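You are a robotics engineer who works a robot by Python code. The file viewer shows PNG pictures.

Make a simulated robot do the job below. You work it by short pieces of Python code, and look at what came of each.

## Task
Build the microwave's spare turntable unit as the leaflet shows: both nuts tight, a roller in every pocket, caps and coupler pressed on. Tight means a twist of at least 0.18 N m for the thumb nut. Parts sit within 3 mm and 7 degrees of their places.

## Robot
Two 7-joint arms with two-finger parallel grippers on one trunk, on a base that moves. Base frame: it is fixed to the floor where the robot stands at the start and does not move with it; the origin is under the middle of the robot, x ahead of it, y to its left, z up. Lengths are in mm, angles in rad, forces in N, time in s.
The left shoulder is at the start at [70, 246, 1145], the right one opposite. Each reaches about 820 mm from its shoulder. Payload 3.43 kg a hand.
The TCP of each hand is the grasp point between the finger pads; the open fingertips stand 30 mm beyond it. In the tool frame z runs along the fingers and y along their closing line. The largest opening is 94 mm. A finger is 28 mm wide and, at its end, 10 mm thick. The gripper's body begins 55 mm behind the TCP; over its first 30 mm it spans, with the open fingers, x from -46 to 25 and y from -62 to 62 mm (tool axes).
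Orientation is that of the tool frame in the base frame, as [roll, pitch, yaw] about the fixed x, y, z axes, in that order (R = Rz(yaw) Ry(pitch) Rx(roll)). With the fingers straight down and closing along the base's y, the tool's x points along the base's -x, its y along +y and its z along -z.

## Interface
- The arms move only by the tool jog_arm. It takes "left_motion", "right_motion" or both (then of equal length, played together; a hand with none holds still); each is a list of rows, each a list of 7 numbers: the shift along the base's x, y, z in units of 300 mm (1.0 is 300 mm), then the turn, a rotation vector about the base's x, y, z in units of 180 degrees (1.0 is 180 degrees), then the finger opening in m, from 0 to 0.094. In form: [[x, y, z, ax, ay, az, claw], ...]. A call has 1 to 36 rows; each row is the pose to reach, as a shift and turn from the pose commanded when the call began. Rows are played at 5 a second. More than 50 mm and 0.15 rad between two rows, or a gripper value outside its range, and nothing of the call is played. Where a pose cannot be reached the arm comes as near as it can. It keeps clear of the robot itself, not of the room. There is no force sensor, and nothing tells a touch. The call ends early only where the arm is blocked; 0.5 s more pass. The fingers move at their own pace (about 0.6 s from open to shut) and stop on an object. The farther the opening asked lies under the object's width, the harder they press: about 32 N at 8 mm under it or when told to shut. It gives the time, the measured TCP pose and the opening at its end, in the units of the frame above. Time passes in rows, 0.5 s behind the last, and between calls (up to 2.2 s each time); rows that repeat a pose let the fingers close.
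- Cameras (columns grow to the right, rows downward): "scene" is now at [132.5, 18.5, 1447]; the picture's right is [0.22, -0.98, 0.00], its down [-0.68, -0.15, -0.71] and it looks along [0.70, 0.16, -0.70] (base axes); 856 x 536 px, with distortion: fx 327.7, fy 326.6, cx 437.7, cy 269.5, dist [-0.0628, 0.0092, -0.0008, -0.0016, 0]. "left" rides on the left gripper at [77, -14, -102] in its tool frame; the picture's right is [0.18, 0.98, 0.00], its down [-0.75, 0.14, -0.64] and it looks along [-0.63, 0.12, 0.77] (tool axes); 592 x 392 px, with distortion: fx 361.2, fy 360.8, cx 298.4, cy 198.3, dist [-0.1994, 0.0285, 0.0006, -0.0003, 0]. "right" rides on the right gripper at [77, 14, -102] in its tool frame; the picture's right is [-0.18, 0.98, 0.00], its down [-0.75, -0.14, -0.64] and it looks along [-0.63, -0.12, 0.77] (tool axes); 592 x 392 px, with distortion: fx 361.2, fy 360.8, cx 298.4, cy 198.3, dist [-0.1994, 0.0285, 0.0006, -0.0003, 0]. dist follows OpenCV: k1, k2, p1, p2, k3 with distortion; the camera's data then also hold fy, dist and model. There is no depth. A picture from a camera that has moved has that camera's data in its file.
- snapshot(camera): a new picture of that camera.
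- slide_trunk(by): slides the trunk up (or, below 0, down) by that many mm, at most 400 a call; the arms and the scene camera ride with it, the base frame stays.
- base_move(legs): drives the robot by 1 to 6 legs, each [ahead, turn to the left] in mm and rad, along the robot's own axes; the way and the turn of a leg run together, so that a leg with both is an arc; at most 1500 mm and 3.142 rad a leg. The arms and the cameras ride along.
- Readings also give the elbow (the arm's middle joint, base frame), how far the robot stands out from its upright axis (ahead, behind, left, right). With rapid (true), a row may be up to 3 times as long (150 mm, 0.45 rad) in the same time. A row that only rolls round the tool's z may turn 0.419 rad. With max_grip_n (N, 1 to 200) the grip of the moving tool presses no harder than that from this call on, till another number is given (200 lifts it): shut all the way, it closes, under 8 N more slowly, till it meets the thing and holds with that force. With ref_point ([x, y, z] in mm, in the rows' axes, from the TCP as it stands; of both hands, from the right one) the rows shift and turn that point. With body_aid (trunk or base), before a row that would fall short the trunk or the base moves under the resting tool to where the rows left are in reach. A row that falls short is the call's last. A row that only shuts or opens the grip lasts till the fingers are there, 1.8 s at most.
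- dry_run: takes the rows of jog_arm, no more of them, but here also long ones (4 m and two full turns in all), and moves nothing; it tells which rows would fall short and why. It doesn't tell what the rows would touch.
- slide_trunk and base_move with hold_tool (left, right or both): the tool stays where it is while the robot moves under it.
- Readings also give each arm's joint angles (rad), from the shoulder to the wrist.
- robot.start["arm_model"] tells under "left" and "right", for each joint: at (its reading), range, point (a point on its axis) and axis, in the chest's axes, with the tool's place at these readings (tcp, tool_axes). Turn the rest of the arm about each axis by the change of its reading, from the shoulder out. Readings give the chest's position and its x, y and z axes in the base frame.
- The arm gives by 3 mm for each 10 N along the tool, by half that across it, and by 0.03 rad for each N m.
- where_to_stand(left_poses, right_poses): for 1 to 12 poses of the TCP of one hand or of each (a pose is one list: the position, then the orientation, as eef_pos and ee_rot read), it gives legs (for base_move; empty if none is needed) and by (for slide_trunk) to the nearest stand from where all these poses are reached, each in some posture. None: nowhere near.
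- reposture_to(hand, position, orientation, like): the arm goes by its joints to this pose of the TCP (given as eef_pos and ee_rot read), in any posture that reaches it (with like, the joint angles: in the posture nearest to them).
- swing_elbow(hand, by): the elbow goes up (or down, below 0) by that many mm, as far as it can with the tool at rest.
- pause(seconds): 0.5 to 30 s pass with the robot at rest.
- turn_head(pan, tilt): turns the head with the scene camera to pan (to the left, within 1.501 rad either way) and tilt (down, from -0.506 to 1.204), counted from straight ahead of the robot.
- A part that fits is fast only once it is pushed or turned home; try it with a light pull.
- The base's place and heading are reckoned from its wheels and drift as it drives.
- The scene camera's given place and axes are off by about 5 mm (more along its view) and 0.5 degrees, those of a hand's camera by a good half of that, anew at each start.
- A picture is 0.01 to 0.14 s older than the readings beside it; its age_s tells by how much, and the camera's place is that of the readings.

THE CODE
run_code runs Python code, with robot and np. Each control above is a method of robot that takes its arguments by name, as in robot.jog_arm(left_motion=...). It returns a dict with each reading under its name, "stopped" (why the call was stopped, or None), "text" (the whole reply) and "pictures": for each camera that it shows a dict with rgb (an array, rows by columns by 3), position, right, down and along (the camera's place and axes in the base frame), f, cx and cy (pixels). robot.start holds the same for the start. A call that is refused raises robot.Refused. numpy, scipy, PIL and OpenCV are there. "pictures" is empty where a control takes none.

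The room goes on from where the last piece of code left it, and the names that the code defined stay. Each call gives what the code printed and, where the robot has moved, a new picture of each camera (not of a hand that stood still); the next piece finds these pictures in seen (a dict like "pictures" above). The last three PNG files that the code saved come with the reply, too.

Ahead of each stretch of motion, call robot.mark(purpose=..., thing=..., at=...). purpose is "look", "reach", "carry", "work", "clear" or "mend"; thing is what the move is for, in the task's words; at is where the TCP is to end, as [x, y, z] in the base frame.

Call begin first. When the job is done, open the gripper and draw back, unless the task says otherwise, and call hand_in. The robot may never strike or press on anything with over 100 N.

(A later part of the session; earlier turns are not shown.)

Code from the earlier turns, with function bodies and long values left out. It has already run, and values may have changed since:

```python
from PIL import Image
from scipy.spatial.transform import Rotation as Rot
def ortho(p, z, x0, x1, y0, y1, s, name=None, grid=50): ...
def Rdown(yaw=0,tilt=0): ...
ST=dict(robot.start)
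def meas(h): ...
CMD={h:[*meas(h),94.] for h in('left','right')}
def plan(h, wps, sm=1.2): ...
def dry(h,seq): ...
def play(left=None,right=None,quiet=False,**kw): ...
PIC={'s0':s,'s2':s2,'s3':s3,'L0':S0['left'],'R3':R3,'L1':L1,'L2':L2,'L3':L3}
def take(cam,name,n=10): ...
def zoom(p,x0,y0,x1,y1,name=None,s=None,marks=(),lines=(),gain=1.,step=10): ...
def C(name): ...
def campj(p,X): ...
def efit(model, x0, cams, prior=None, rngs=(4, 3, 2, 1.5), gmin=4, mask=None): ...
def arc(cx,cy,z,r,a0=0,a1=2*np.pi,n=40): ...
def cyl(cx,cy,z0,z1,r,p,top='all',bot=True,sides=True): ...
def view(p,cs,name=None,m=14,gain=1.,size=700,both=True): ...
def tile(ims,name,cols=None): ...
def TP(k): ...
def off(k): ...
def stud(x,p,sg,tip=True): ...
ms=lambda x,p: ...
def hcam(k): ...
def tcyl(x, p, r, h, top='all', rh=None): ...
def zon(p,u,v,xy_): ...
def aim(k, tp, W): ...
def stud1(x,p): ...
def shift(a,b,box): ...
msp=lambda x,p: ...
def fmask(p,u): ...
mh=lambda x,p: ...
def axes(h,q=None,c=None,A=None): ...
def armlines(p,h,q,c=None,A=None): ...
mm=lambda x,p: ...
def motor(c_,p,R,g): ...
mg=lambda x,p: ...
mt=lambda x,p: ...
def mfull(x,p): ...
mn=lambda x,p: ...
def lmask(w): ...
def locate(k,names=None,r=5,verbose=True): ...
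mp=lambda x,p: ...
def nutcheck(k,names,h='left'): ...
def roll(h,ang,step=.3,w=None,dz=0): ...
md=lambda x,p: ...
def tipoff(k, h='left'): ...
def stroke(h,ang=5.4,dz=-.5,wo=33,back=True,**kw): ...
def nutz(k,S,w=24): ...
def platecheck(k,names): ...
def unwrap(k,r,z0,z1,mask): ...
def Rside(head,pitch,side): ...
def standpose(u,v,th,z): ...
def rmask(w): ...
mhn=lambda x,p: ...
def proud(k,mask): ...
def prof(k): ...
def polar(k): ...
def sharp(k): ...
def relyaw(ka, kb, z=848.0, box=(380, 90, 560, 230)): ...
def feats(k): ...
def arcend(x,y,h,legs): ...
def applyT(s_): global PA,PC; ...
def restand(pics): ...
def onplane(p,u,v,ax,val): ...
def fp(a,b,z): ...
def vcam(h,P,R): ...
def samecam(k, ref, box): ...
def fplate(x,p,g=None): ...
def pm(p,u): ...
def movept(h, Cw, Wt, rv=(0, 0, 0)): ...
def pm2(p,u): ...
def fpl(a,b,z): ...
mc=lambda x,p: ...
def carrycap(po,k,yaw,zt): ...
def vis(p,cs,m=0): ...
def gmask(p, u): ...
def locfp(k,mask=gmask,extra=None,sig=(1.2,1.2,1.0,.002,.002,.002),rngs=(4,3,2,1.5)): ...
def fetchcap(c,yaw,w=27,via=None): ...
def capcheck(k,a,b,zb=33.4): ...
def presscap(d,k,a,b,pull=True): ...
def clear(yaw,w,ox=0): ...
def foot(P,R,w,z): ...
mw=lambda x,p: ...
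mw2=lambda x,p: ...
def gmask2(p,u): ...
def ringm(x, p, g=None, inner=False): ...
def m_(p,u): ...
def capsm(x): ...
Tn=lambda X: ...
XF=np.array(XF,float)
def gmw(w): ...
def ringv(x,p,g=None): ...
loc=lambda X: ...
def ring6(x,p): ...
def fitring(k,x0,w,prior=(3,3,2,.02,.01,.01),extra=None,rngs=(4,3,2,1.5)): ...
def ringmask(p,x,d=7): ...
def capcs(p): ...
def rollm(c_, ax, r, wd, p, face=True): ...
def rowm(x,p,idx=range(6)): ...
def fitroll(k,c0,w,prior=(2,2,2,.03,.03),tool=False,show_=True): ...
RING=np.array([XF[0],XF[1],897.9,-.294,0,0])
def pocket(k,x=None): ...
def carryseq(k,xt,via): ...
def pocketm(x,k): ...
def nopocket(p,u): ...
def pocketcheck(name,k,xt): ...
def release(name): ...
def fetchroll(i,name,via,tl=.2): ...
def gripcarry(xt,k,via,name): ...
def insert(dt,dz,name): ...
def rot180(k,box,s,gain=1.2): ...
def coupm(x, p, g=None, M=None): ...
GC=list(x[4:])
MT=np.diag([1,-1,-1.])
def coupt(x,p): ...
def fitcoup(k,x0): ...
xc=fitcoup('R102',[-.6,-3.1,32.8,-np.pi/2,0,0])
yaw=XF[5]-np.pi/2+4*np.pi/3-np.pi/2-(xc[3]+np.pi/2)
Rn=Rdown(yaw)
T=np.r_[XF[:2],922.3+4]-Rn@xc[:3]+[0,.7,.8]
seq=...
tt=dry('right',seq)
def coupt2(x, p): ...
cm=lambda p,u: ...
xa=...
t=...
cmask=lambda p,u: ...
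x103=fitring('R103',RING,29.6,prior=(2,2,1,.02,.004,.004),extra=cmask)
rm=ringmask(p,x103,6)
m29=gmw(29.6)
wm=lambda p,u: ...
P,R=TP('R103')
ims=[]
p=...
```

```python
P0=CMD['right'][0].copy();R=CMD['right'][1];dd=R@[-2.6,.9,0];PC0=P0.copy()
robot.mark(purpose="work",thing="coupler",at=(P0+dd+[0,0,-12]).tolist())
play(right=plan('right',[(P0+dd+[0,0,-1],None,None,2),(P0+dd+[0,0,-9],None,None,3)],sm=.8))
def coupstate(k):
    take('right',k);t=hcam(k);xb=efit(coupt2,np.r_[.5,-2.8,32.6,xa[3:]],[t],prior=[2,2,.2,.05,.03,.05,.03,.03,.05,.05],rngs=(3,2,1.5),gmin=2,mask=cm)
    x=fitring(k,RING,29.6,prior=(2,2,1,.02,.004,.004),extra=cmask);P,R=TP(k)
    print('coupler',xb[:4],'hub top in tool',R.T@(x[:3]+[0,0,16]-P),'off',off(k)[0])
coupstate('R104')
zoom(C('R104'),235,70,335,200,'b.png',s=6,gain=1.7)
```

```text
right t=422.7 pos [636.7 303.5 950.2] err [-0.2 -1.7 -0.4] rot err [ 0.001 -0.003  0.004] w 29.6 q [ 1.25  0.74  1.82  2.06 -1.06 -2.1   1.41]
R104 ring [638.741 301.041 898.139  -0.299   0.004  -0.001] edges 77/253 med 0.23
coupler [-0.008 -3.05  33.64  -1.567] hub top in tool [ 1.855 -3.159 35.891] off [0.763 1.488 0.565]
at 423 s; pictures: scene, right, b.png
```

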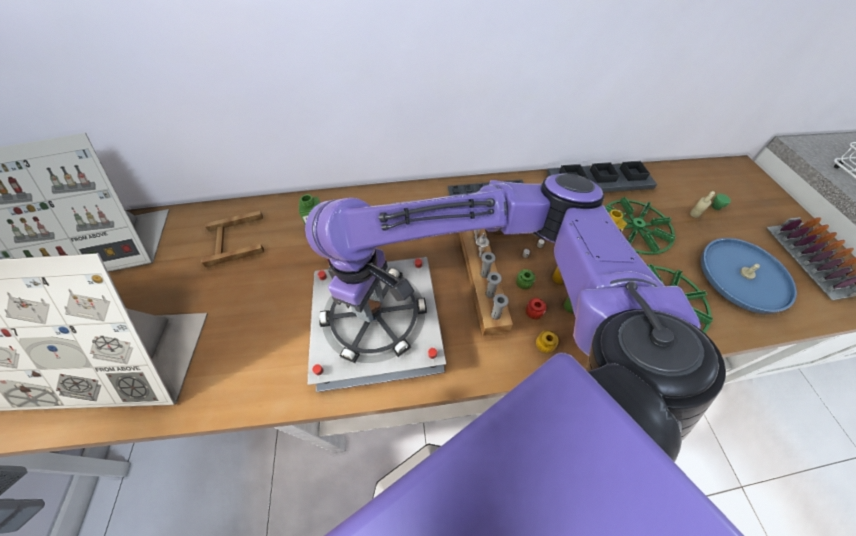

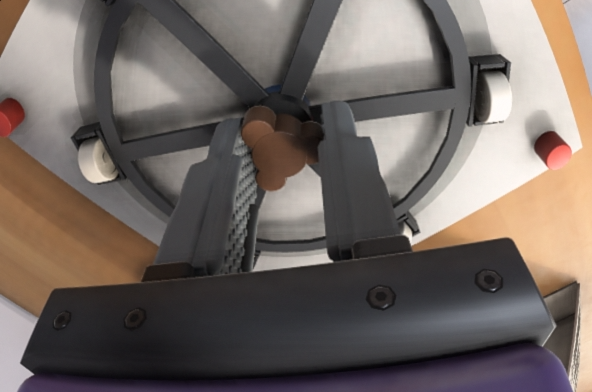

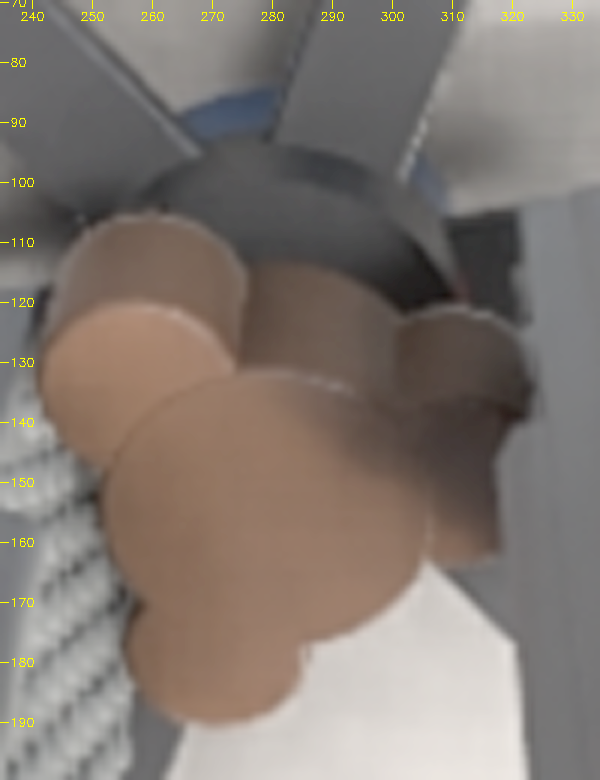

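```python
P0=CMD['right'][0].copy();R=CMD['right'][1];dd=R@[.1,-.4,0]
play(right=plan('right',[(P0+dd+[0,0,-12],None,None,3)],sm=.8))
coupstate('R105p');print(CMD['right'][0])
zoom(C('R105p'),235,70,335,200,'b.png',s=6,gain=1.7)
```

```text
right t=423.9 pos [638.2 303.7 945.8] err [ 0.9 -1.2  7.2] rot err [ 0.002 -0.006  0.002] w 29.6 q [ 1.23  0.74  1.83  2.05 -1.07 -2.11  1.41]
R105p ring [639.511 300.348 897.324  -0.299   0.002  -0.001] edges 78/253 med 0.23
coupler [ 0.539 -2.913 32.729 -1.566] hub top in tool [ 1.344 -2.606 32.685] off [ 0.018  2.636 -7.411]
[637.302 304.94  938.595]
at 424 s; pictures: scene, right, b.png
```

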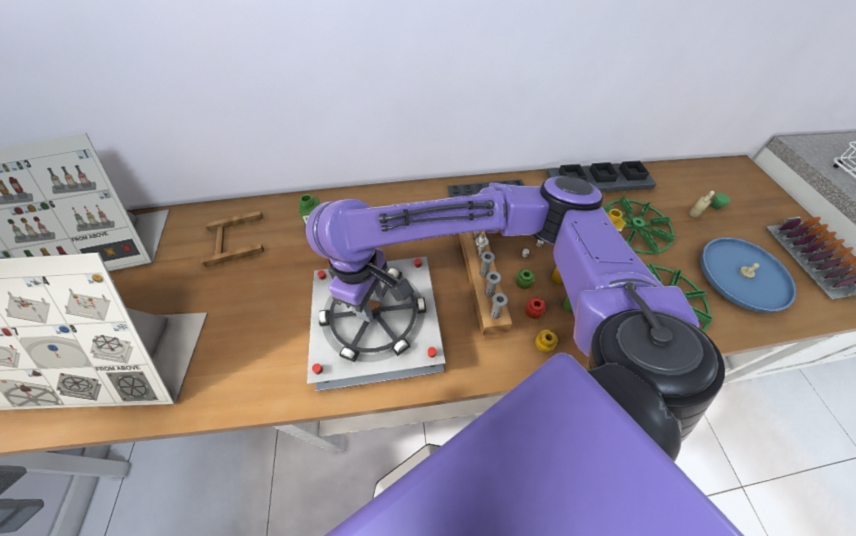

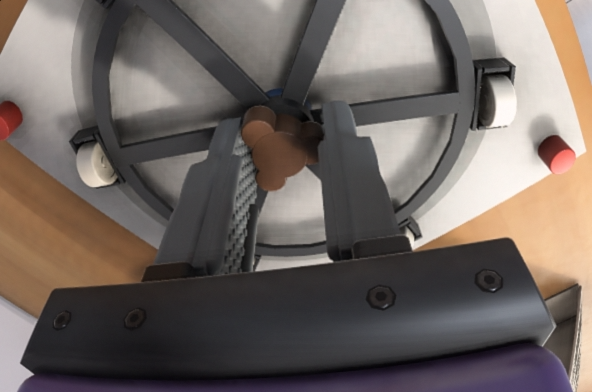

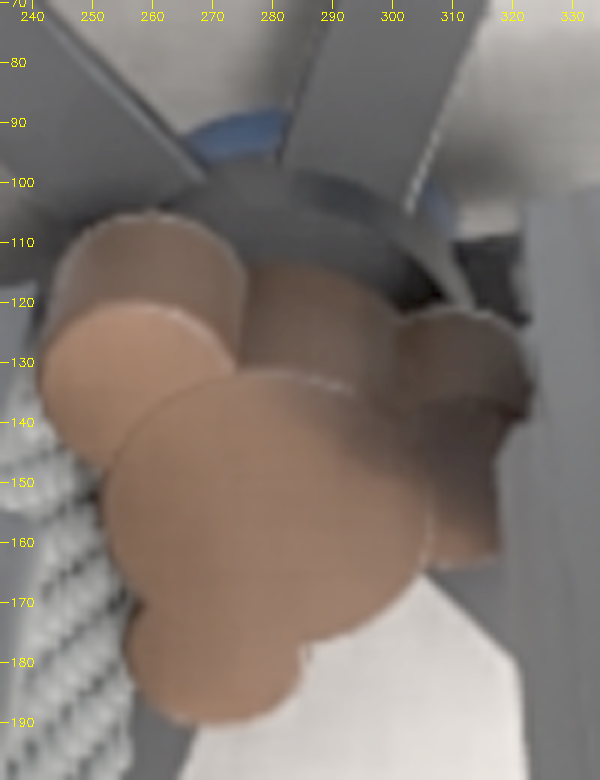

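```python
P0=CMD['right'][0].copy()
play(right=plan('right',[(P0+[0,-.3,-2.8],None,None,2)],sm=.6))
coupstate('R106p')
zseat=meas('right')[0][2];print(zseat)
t=hcam('R106p');sl=shift(PIC['R105p'],PIC['R106p'],(245,100,315,192));print('slip px',sl)
if abs(sl[1])<.8:
    play(right=plan('right',[(np.r_[CMD['right'][0][:2],949.3],None,None,6)],sm=.6))
    coupstate('R106q')
    for nm,bx in(('hub',(262,80,312,108)),('coupler',(245,112,315,192)),('roller L',(72,130,122,190)),('roller R',(472,60,520,130))):
        print(nm,shift(PIC['R105p'],PIC['R106p'],bx),shift(PIC['R106p'],PIC['R106q'],bx))
    Image.fromarray(np.hstack([zoom(PIC[k],235,70,335,200,None,s=5,gain=1.7) for k in['R105p','R106p','R106q']])).save('b.png')
```

```text
right t=424.7 pos [638.1 303.6 945.7] err [ 0.8 -1.   9.9] rot err [ 0.007 -0.007  0.003] w 29.6 q [ 1.23  0.74  1.83  2.06 -1.07 -2.1   1.41]
R106p ring [639.653 300.286 897.183  -0.3     0.005   0.001] edges 77/253 med 0.20
coupler [ 0.487 -2.929 32.667 -1.565] hub top in tool [ 1.564 -2.721 32.63 ] off [  0.038   2.234 -10.013]
945.7
slip px [0.044 0.027]
right t=425.5 pos [638.3 303.7 945.7] err [ 1.  -0.9 -3.6] rot err [ 0.002 -0.004  0.002] w 29.6 q [ 1.24  0.74  1.82  2.06 -1.06 -2.1   1.41]
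R106q ring [639.819 301.22  897.547  -0.298   0.004  -0.001] edges 72/250 med 0.22
coupler [ 0.445 -2.936 32.68  -1.566] hub top in tool [ 1.537 -2.684 32.593] off [-0.214  1.293  3.164]
hub [ 0.058 -0.095] [-0.124 -0.009]
coupler [0.056 0.007] [ 0.022 -0.003]
roller L [ 0.028 -0.376] [-0.233  0.345]
roller R [0.405 0.244] [-0.279 -0.473]
at 426 s; pictures: scene, b.png
```

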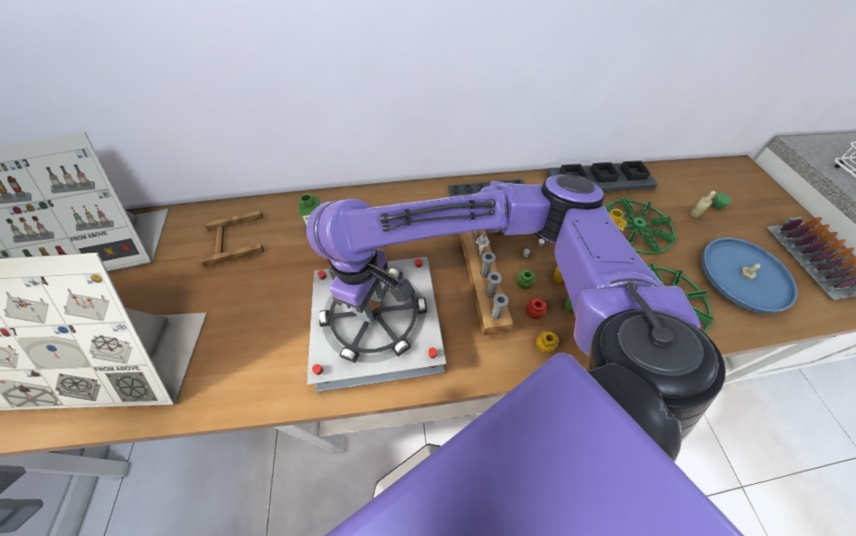

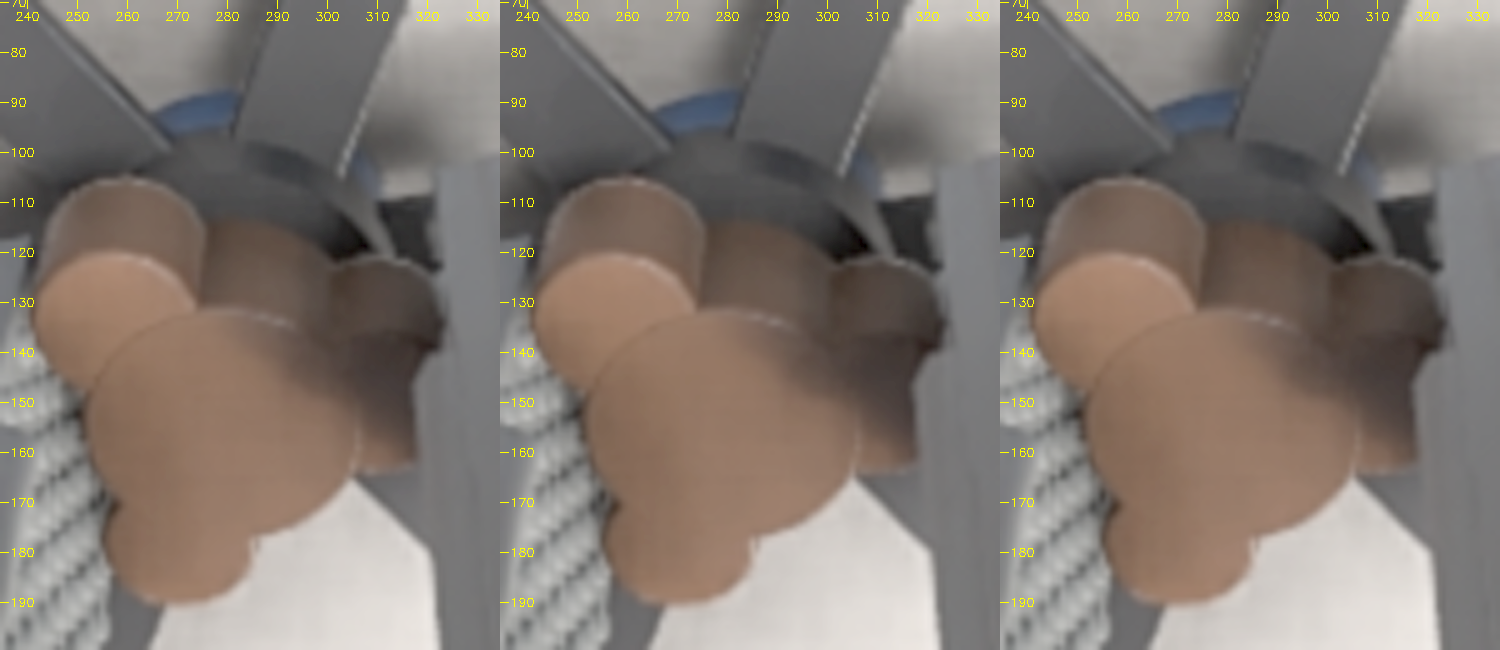

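```python
P=CMD['right'][0];T=np.array([690,150,1090.])
seq=plan('right',[(P+[0,0,-1],None,40,1.),(P+[0,0,30],None,42,20),(P+[10,-25,85],None,70),(T,Rdown(1.7),90)],sm=1.0)
t=dry('right',seq);print(t)
if 'every row' in t:
    robot.mark(purpose="clear",thing="coupler",at=T.tolist())
    play(right=seq);take('right','R107');take('scene','s34')
    zoom(PIC['R107'],100,0,480,290,'a.png',s=4,gain=1.2,step=20)
    zoom(PIC['s34'],290,240,465,400,'b.png',s=6,gain=1.1)
```

```text
every row is in reach
right t=428.1 pos [ 689.7  149.3 1088.9] err [-0.3 -0.7 -1.1] rot err [ 0.003  0.002 -0.002] w 89.7 q [ 1.47  1.31  2.06  2.3  -0.41 -2.4   0.92]
at 428 s; pictures: scene, right, a.png, b.png
```

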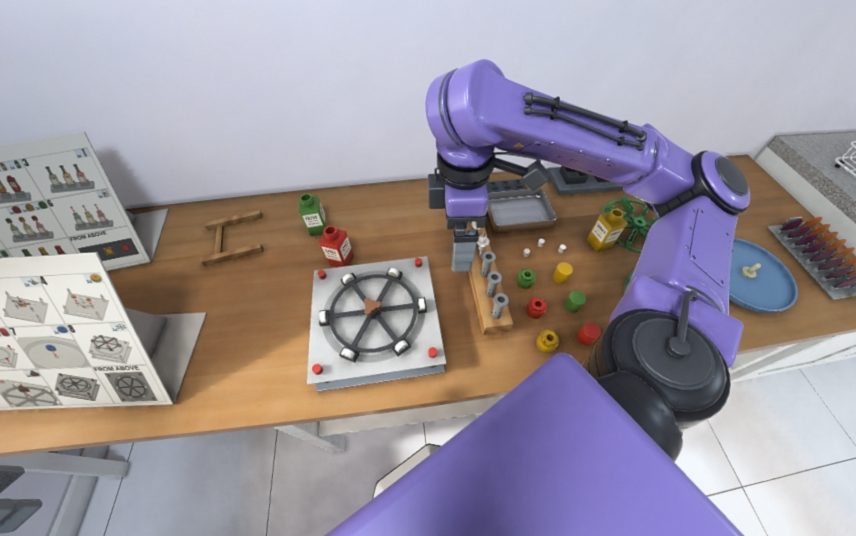

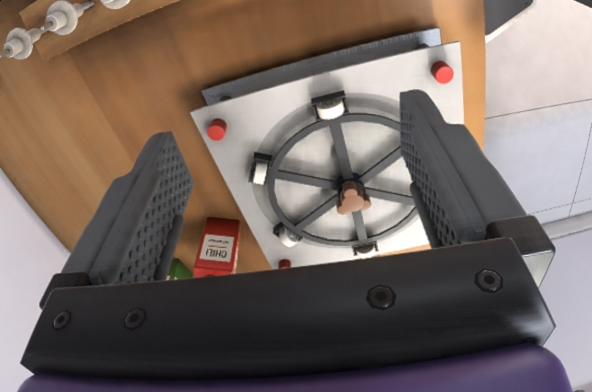

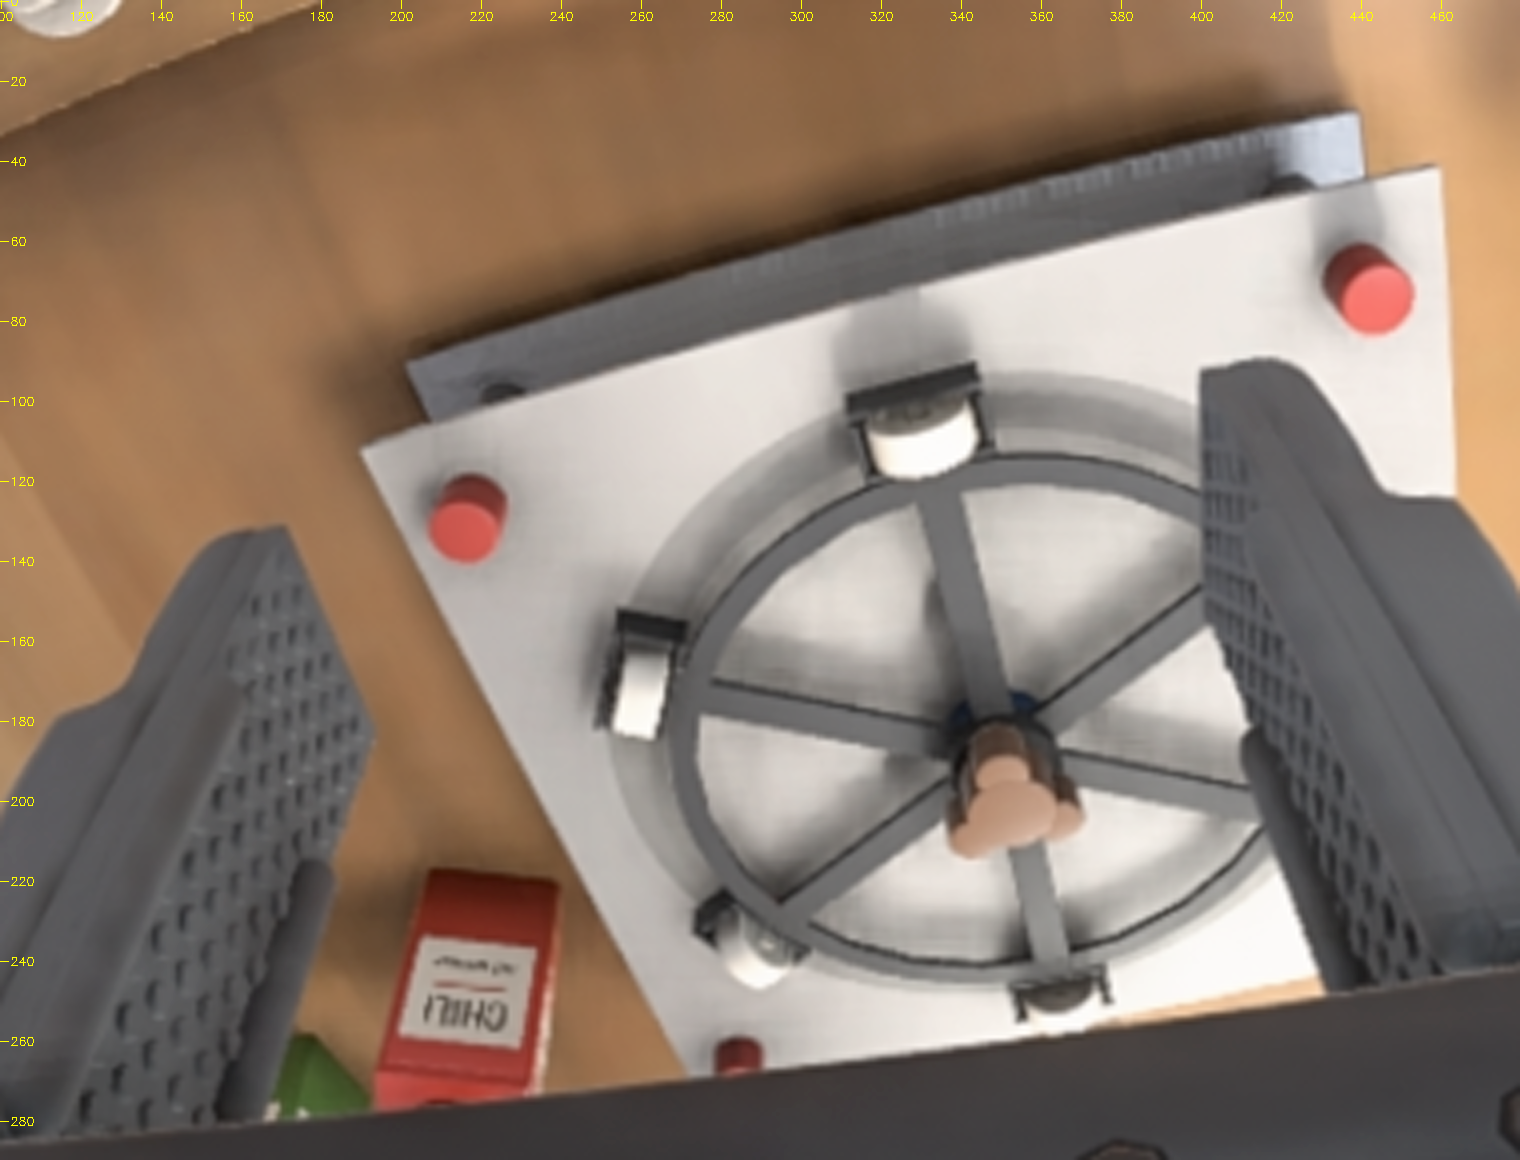

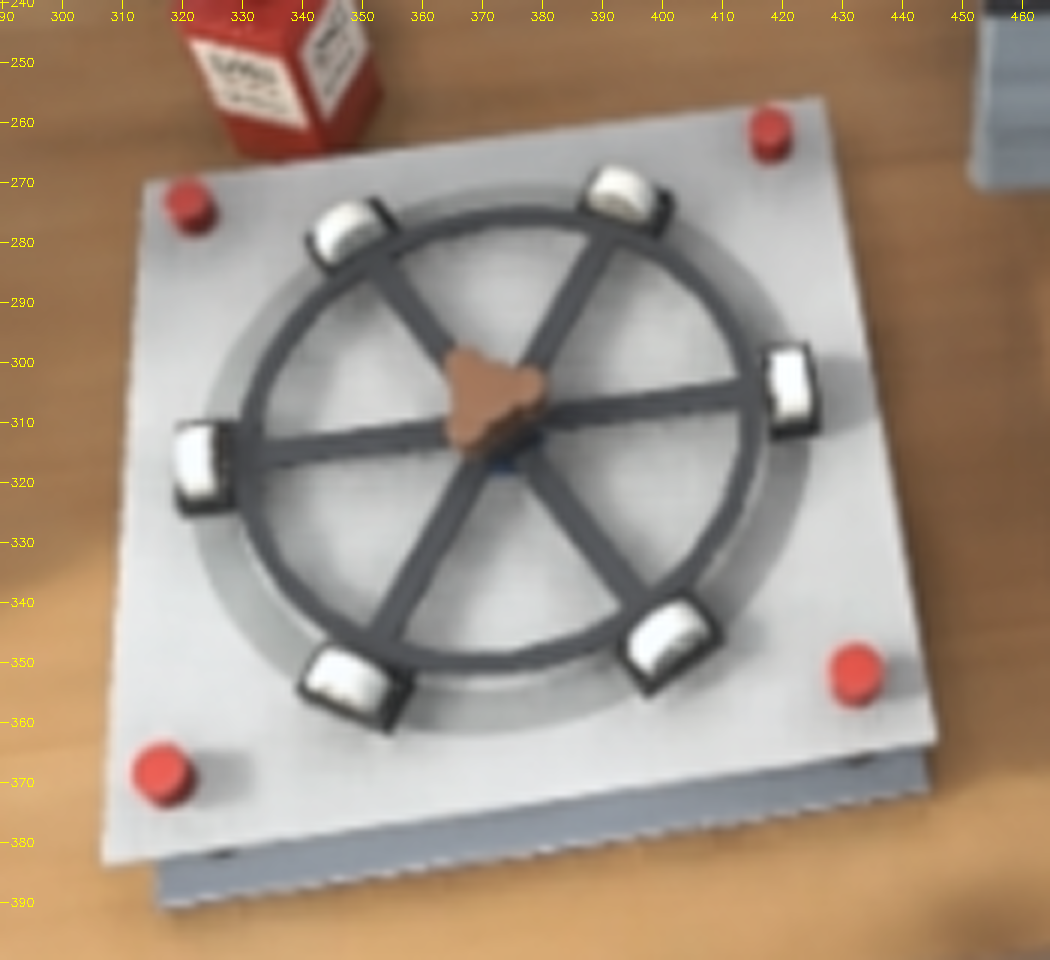

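```python
m90=lambda p,u:~(((u[:,0]>396)&(u[:,1]>85))|((u[:,0]<196)&(u[:,1]>127))|(u[:,1]>np.interp(u[:,0],[0,510,592],[288,232,232])))
locfp('R107',mask=m90);p=C('R107');s=C('s34')
x=efit(ring6,RING,[p],prior=[2,2,1,.02,.005,.005],mask=lambda p,u:m90(p,u)&(np.hypot(u[:,0]-352,u[:,1]-198)>22));print('ring off',(x[:2]-XF[:2]).round(1),'z',x[2].round(1),'angle to leaflet deg',np.degrees(x[3]-(XF[5]-np.pi/6)).round(1),'tilt',np.degrees(x[4:]).round(2))
L_=[]
for k in range(6):
    ph=x[3]+k*np.pi/3;c_=np.array([x[0]+92.15*np.cos(ph),x[1]+92.15*np.sin(ph),907.1]);ax=np.array([np.cos(ph),np.sin(ph),0])
    for q,LL in((p,0),(s,1)):
        cs=[X[X[:,2]>908.5] for X in rollm(c_,ax,10.93,9,q)];L_.append((LL,[campj(q,X) for X in cs if len(X)>1]))
a=zoom(p,235,80,420,265,None,s=5,gain=1.2,lines=sum([l for i,l in L_ if i==0],[])+[campj(p,X) for X in capcs(p)])
b=zoom(s,305,255,445,385,None,s=7,gain=1.1,lines=sum([l for i,l in L_ if i==1],[])+[campj(s,X) for X in capcs(s)])
tile([a,b],'a.png',cols=2)
xc_=efit(lambda y,p:coupm(y,p,[10.82,11.55,12.05,6.3,11.55]),[XF[0],XF[1],916.5,XF[5]-np.pi/2],[p],prior=[.5,.5,2,.1],gmin=2.5,rngs=(2,1.5));print('coupler',xc_[:2]-XF[:2],xc_[2]-2.5,np.degrees(xc_[3]-(XF[5]-np.pi/2)))
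for a_,b_ in((100,-100),(-100,-100)):
    c_=fpl(a_,b_,0);y=efit(lambda y,p:cyl(y[0],y[1],y[2]-13.8,y[2],7.6,p),[c_[0],c_[1],910],[p],prior=[.5,.5,2]);print('cap',(y-c_).round(1))
o0=ortho(C('s0'),850,500,1150,-600,800,.9,None,grid=100);o1=ortho(C('s33'),850,500,1150,-600,800,.9,None,grid=100);o2=ortho(C('s34'),850,500,1150,-600,800,.9,None,grid=100)
Image.fromarray(np.vstack([o0,o2])).save('b.png')
print(ST['left_width'],ST['right_width'])
```

```text
R107 pose fix [ 1.16 -0.21 -0.3   2.24  2.08  1.15] edges 97/246 med 0.16
ring off [-0.8 -1.8] z 898.3 angle to leaflet deg -0.2 tilt [0.37 0.09]
coupler [-0.413 -0.046] 913.1072269587494 -0.11968705854115123
cap [  0.3  -0.  910.3]
cap [  0.4  -0.2 910.7]
39.6 89.7
at 428 s; pictures: a.png, b.png
```

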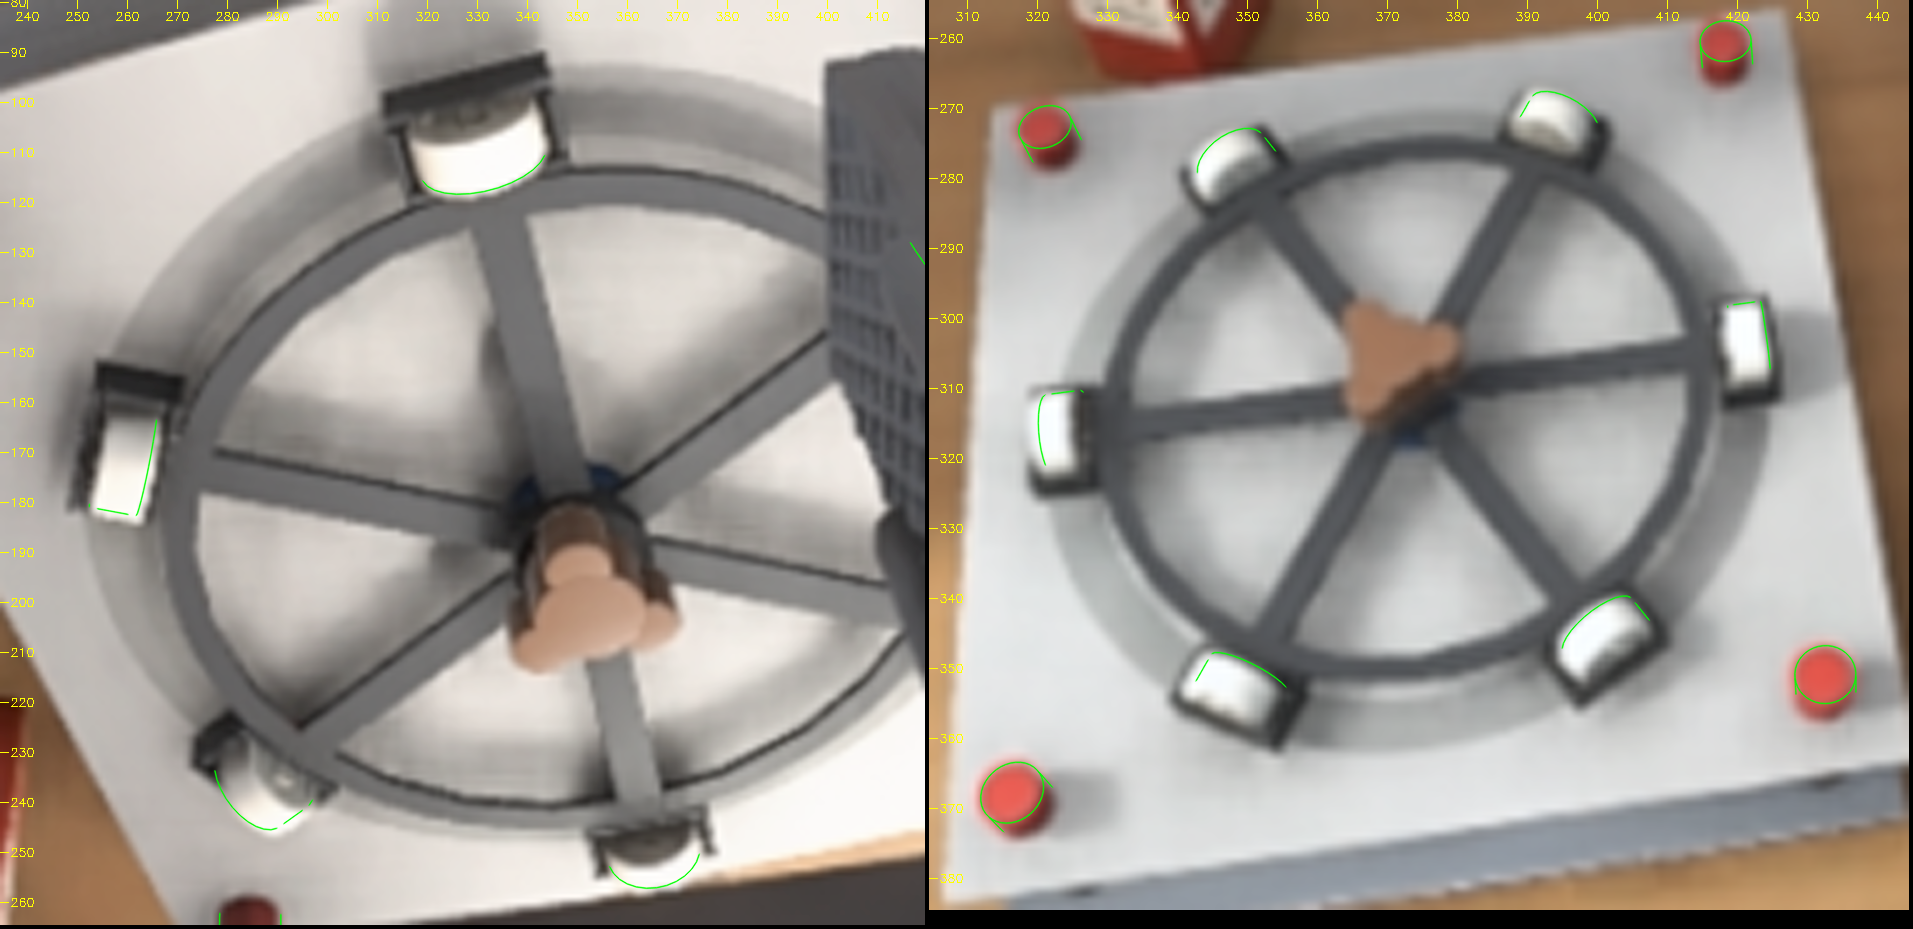

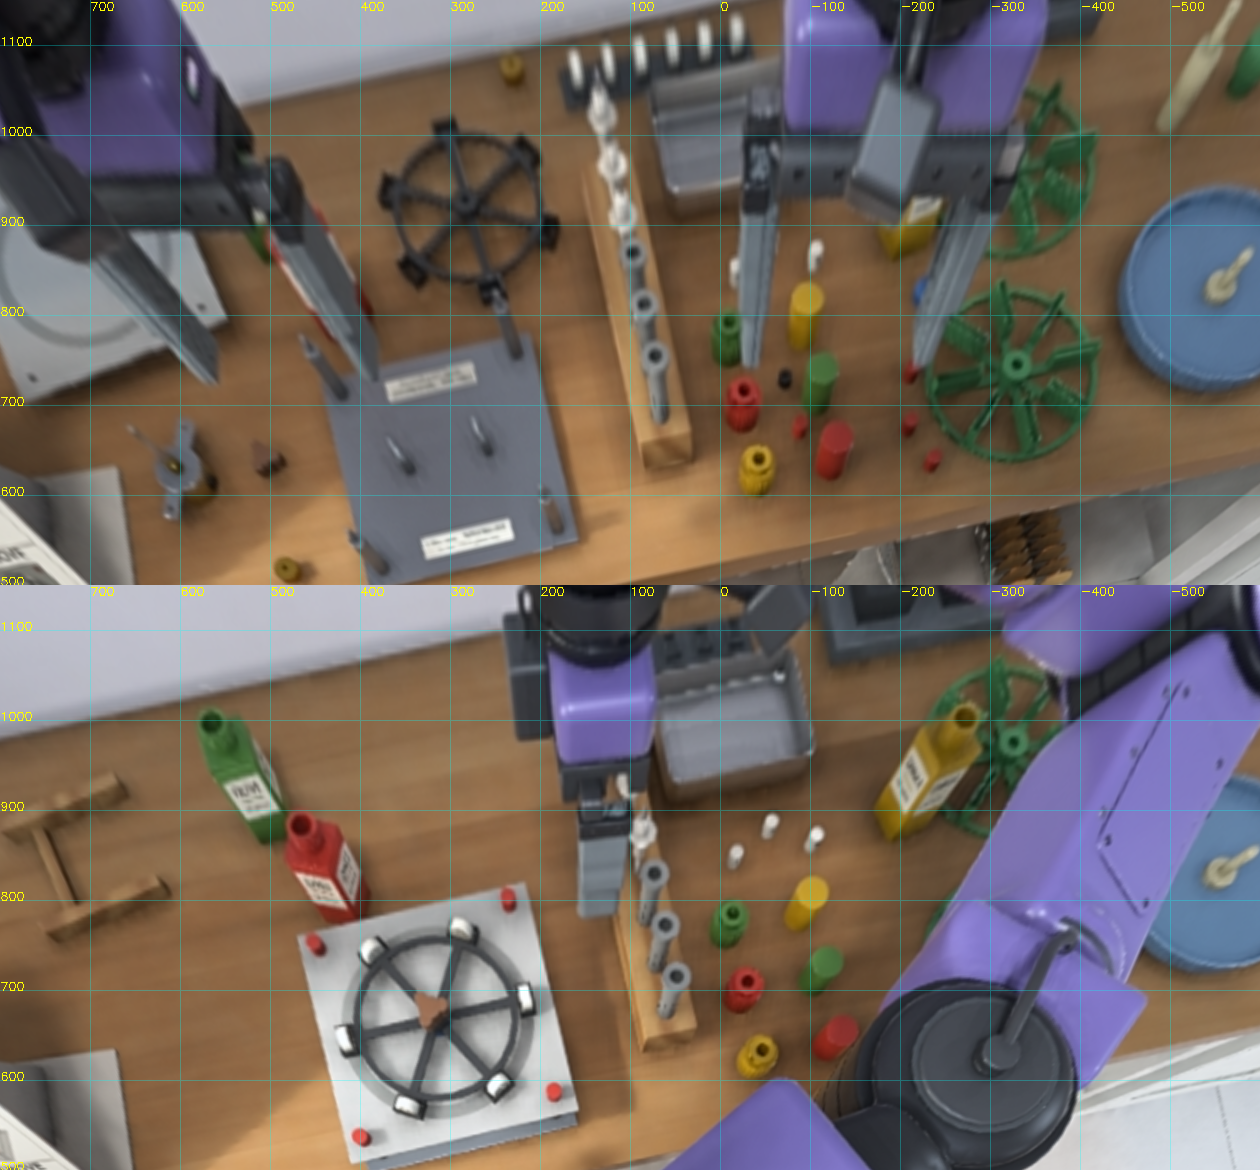

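Request:
hand_in()

```text
Handed in.
```

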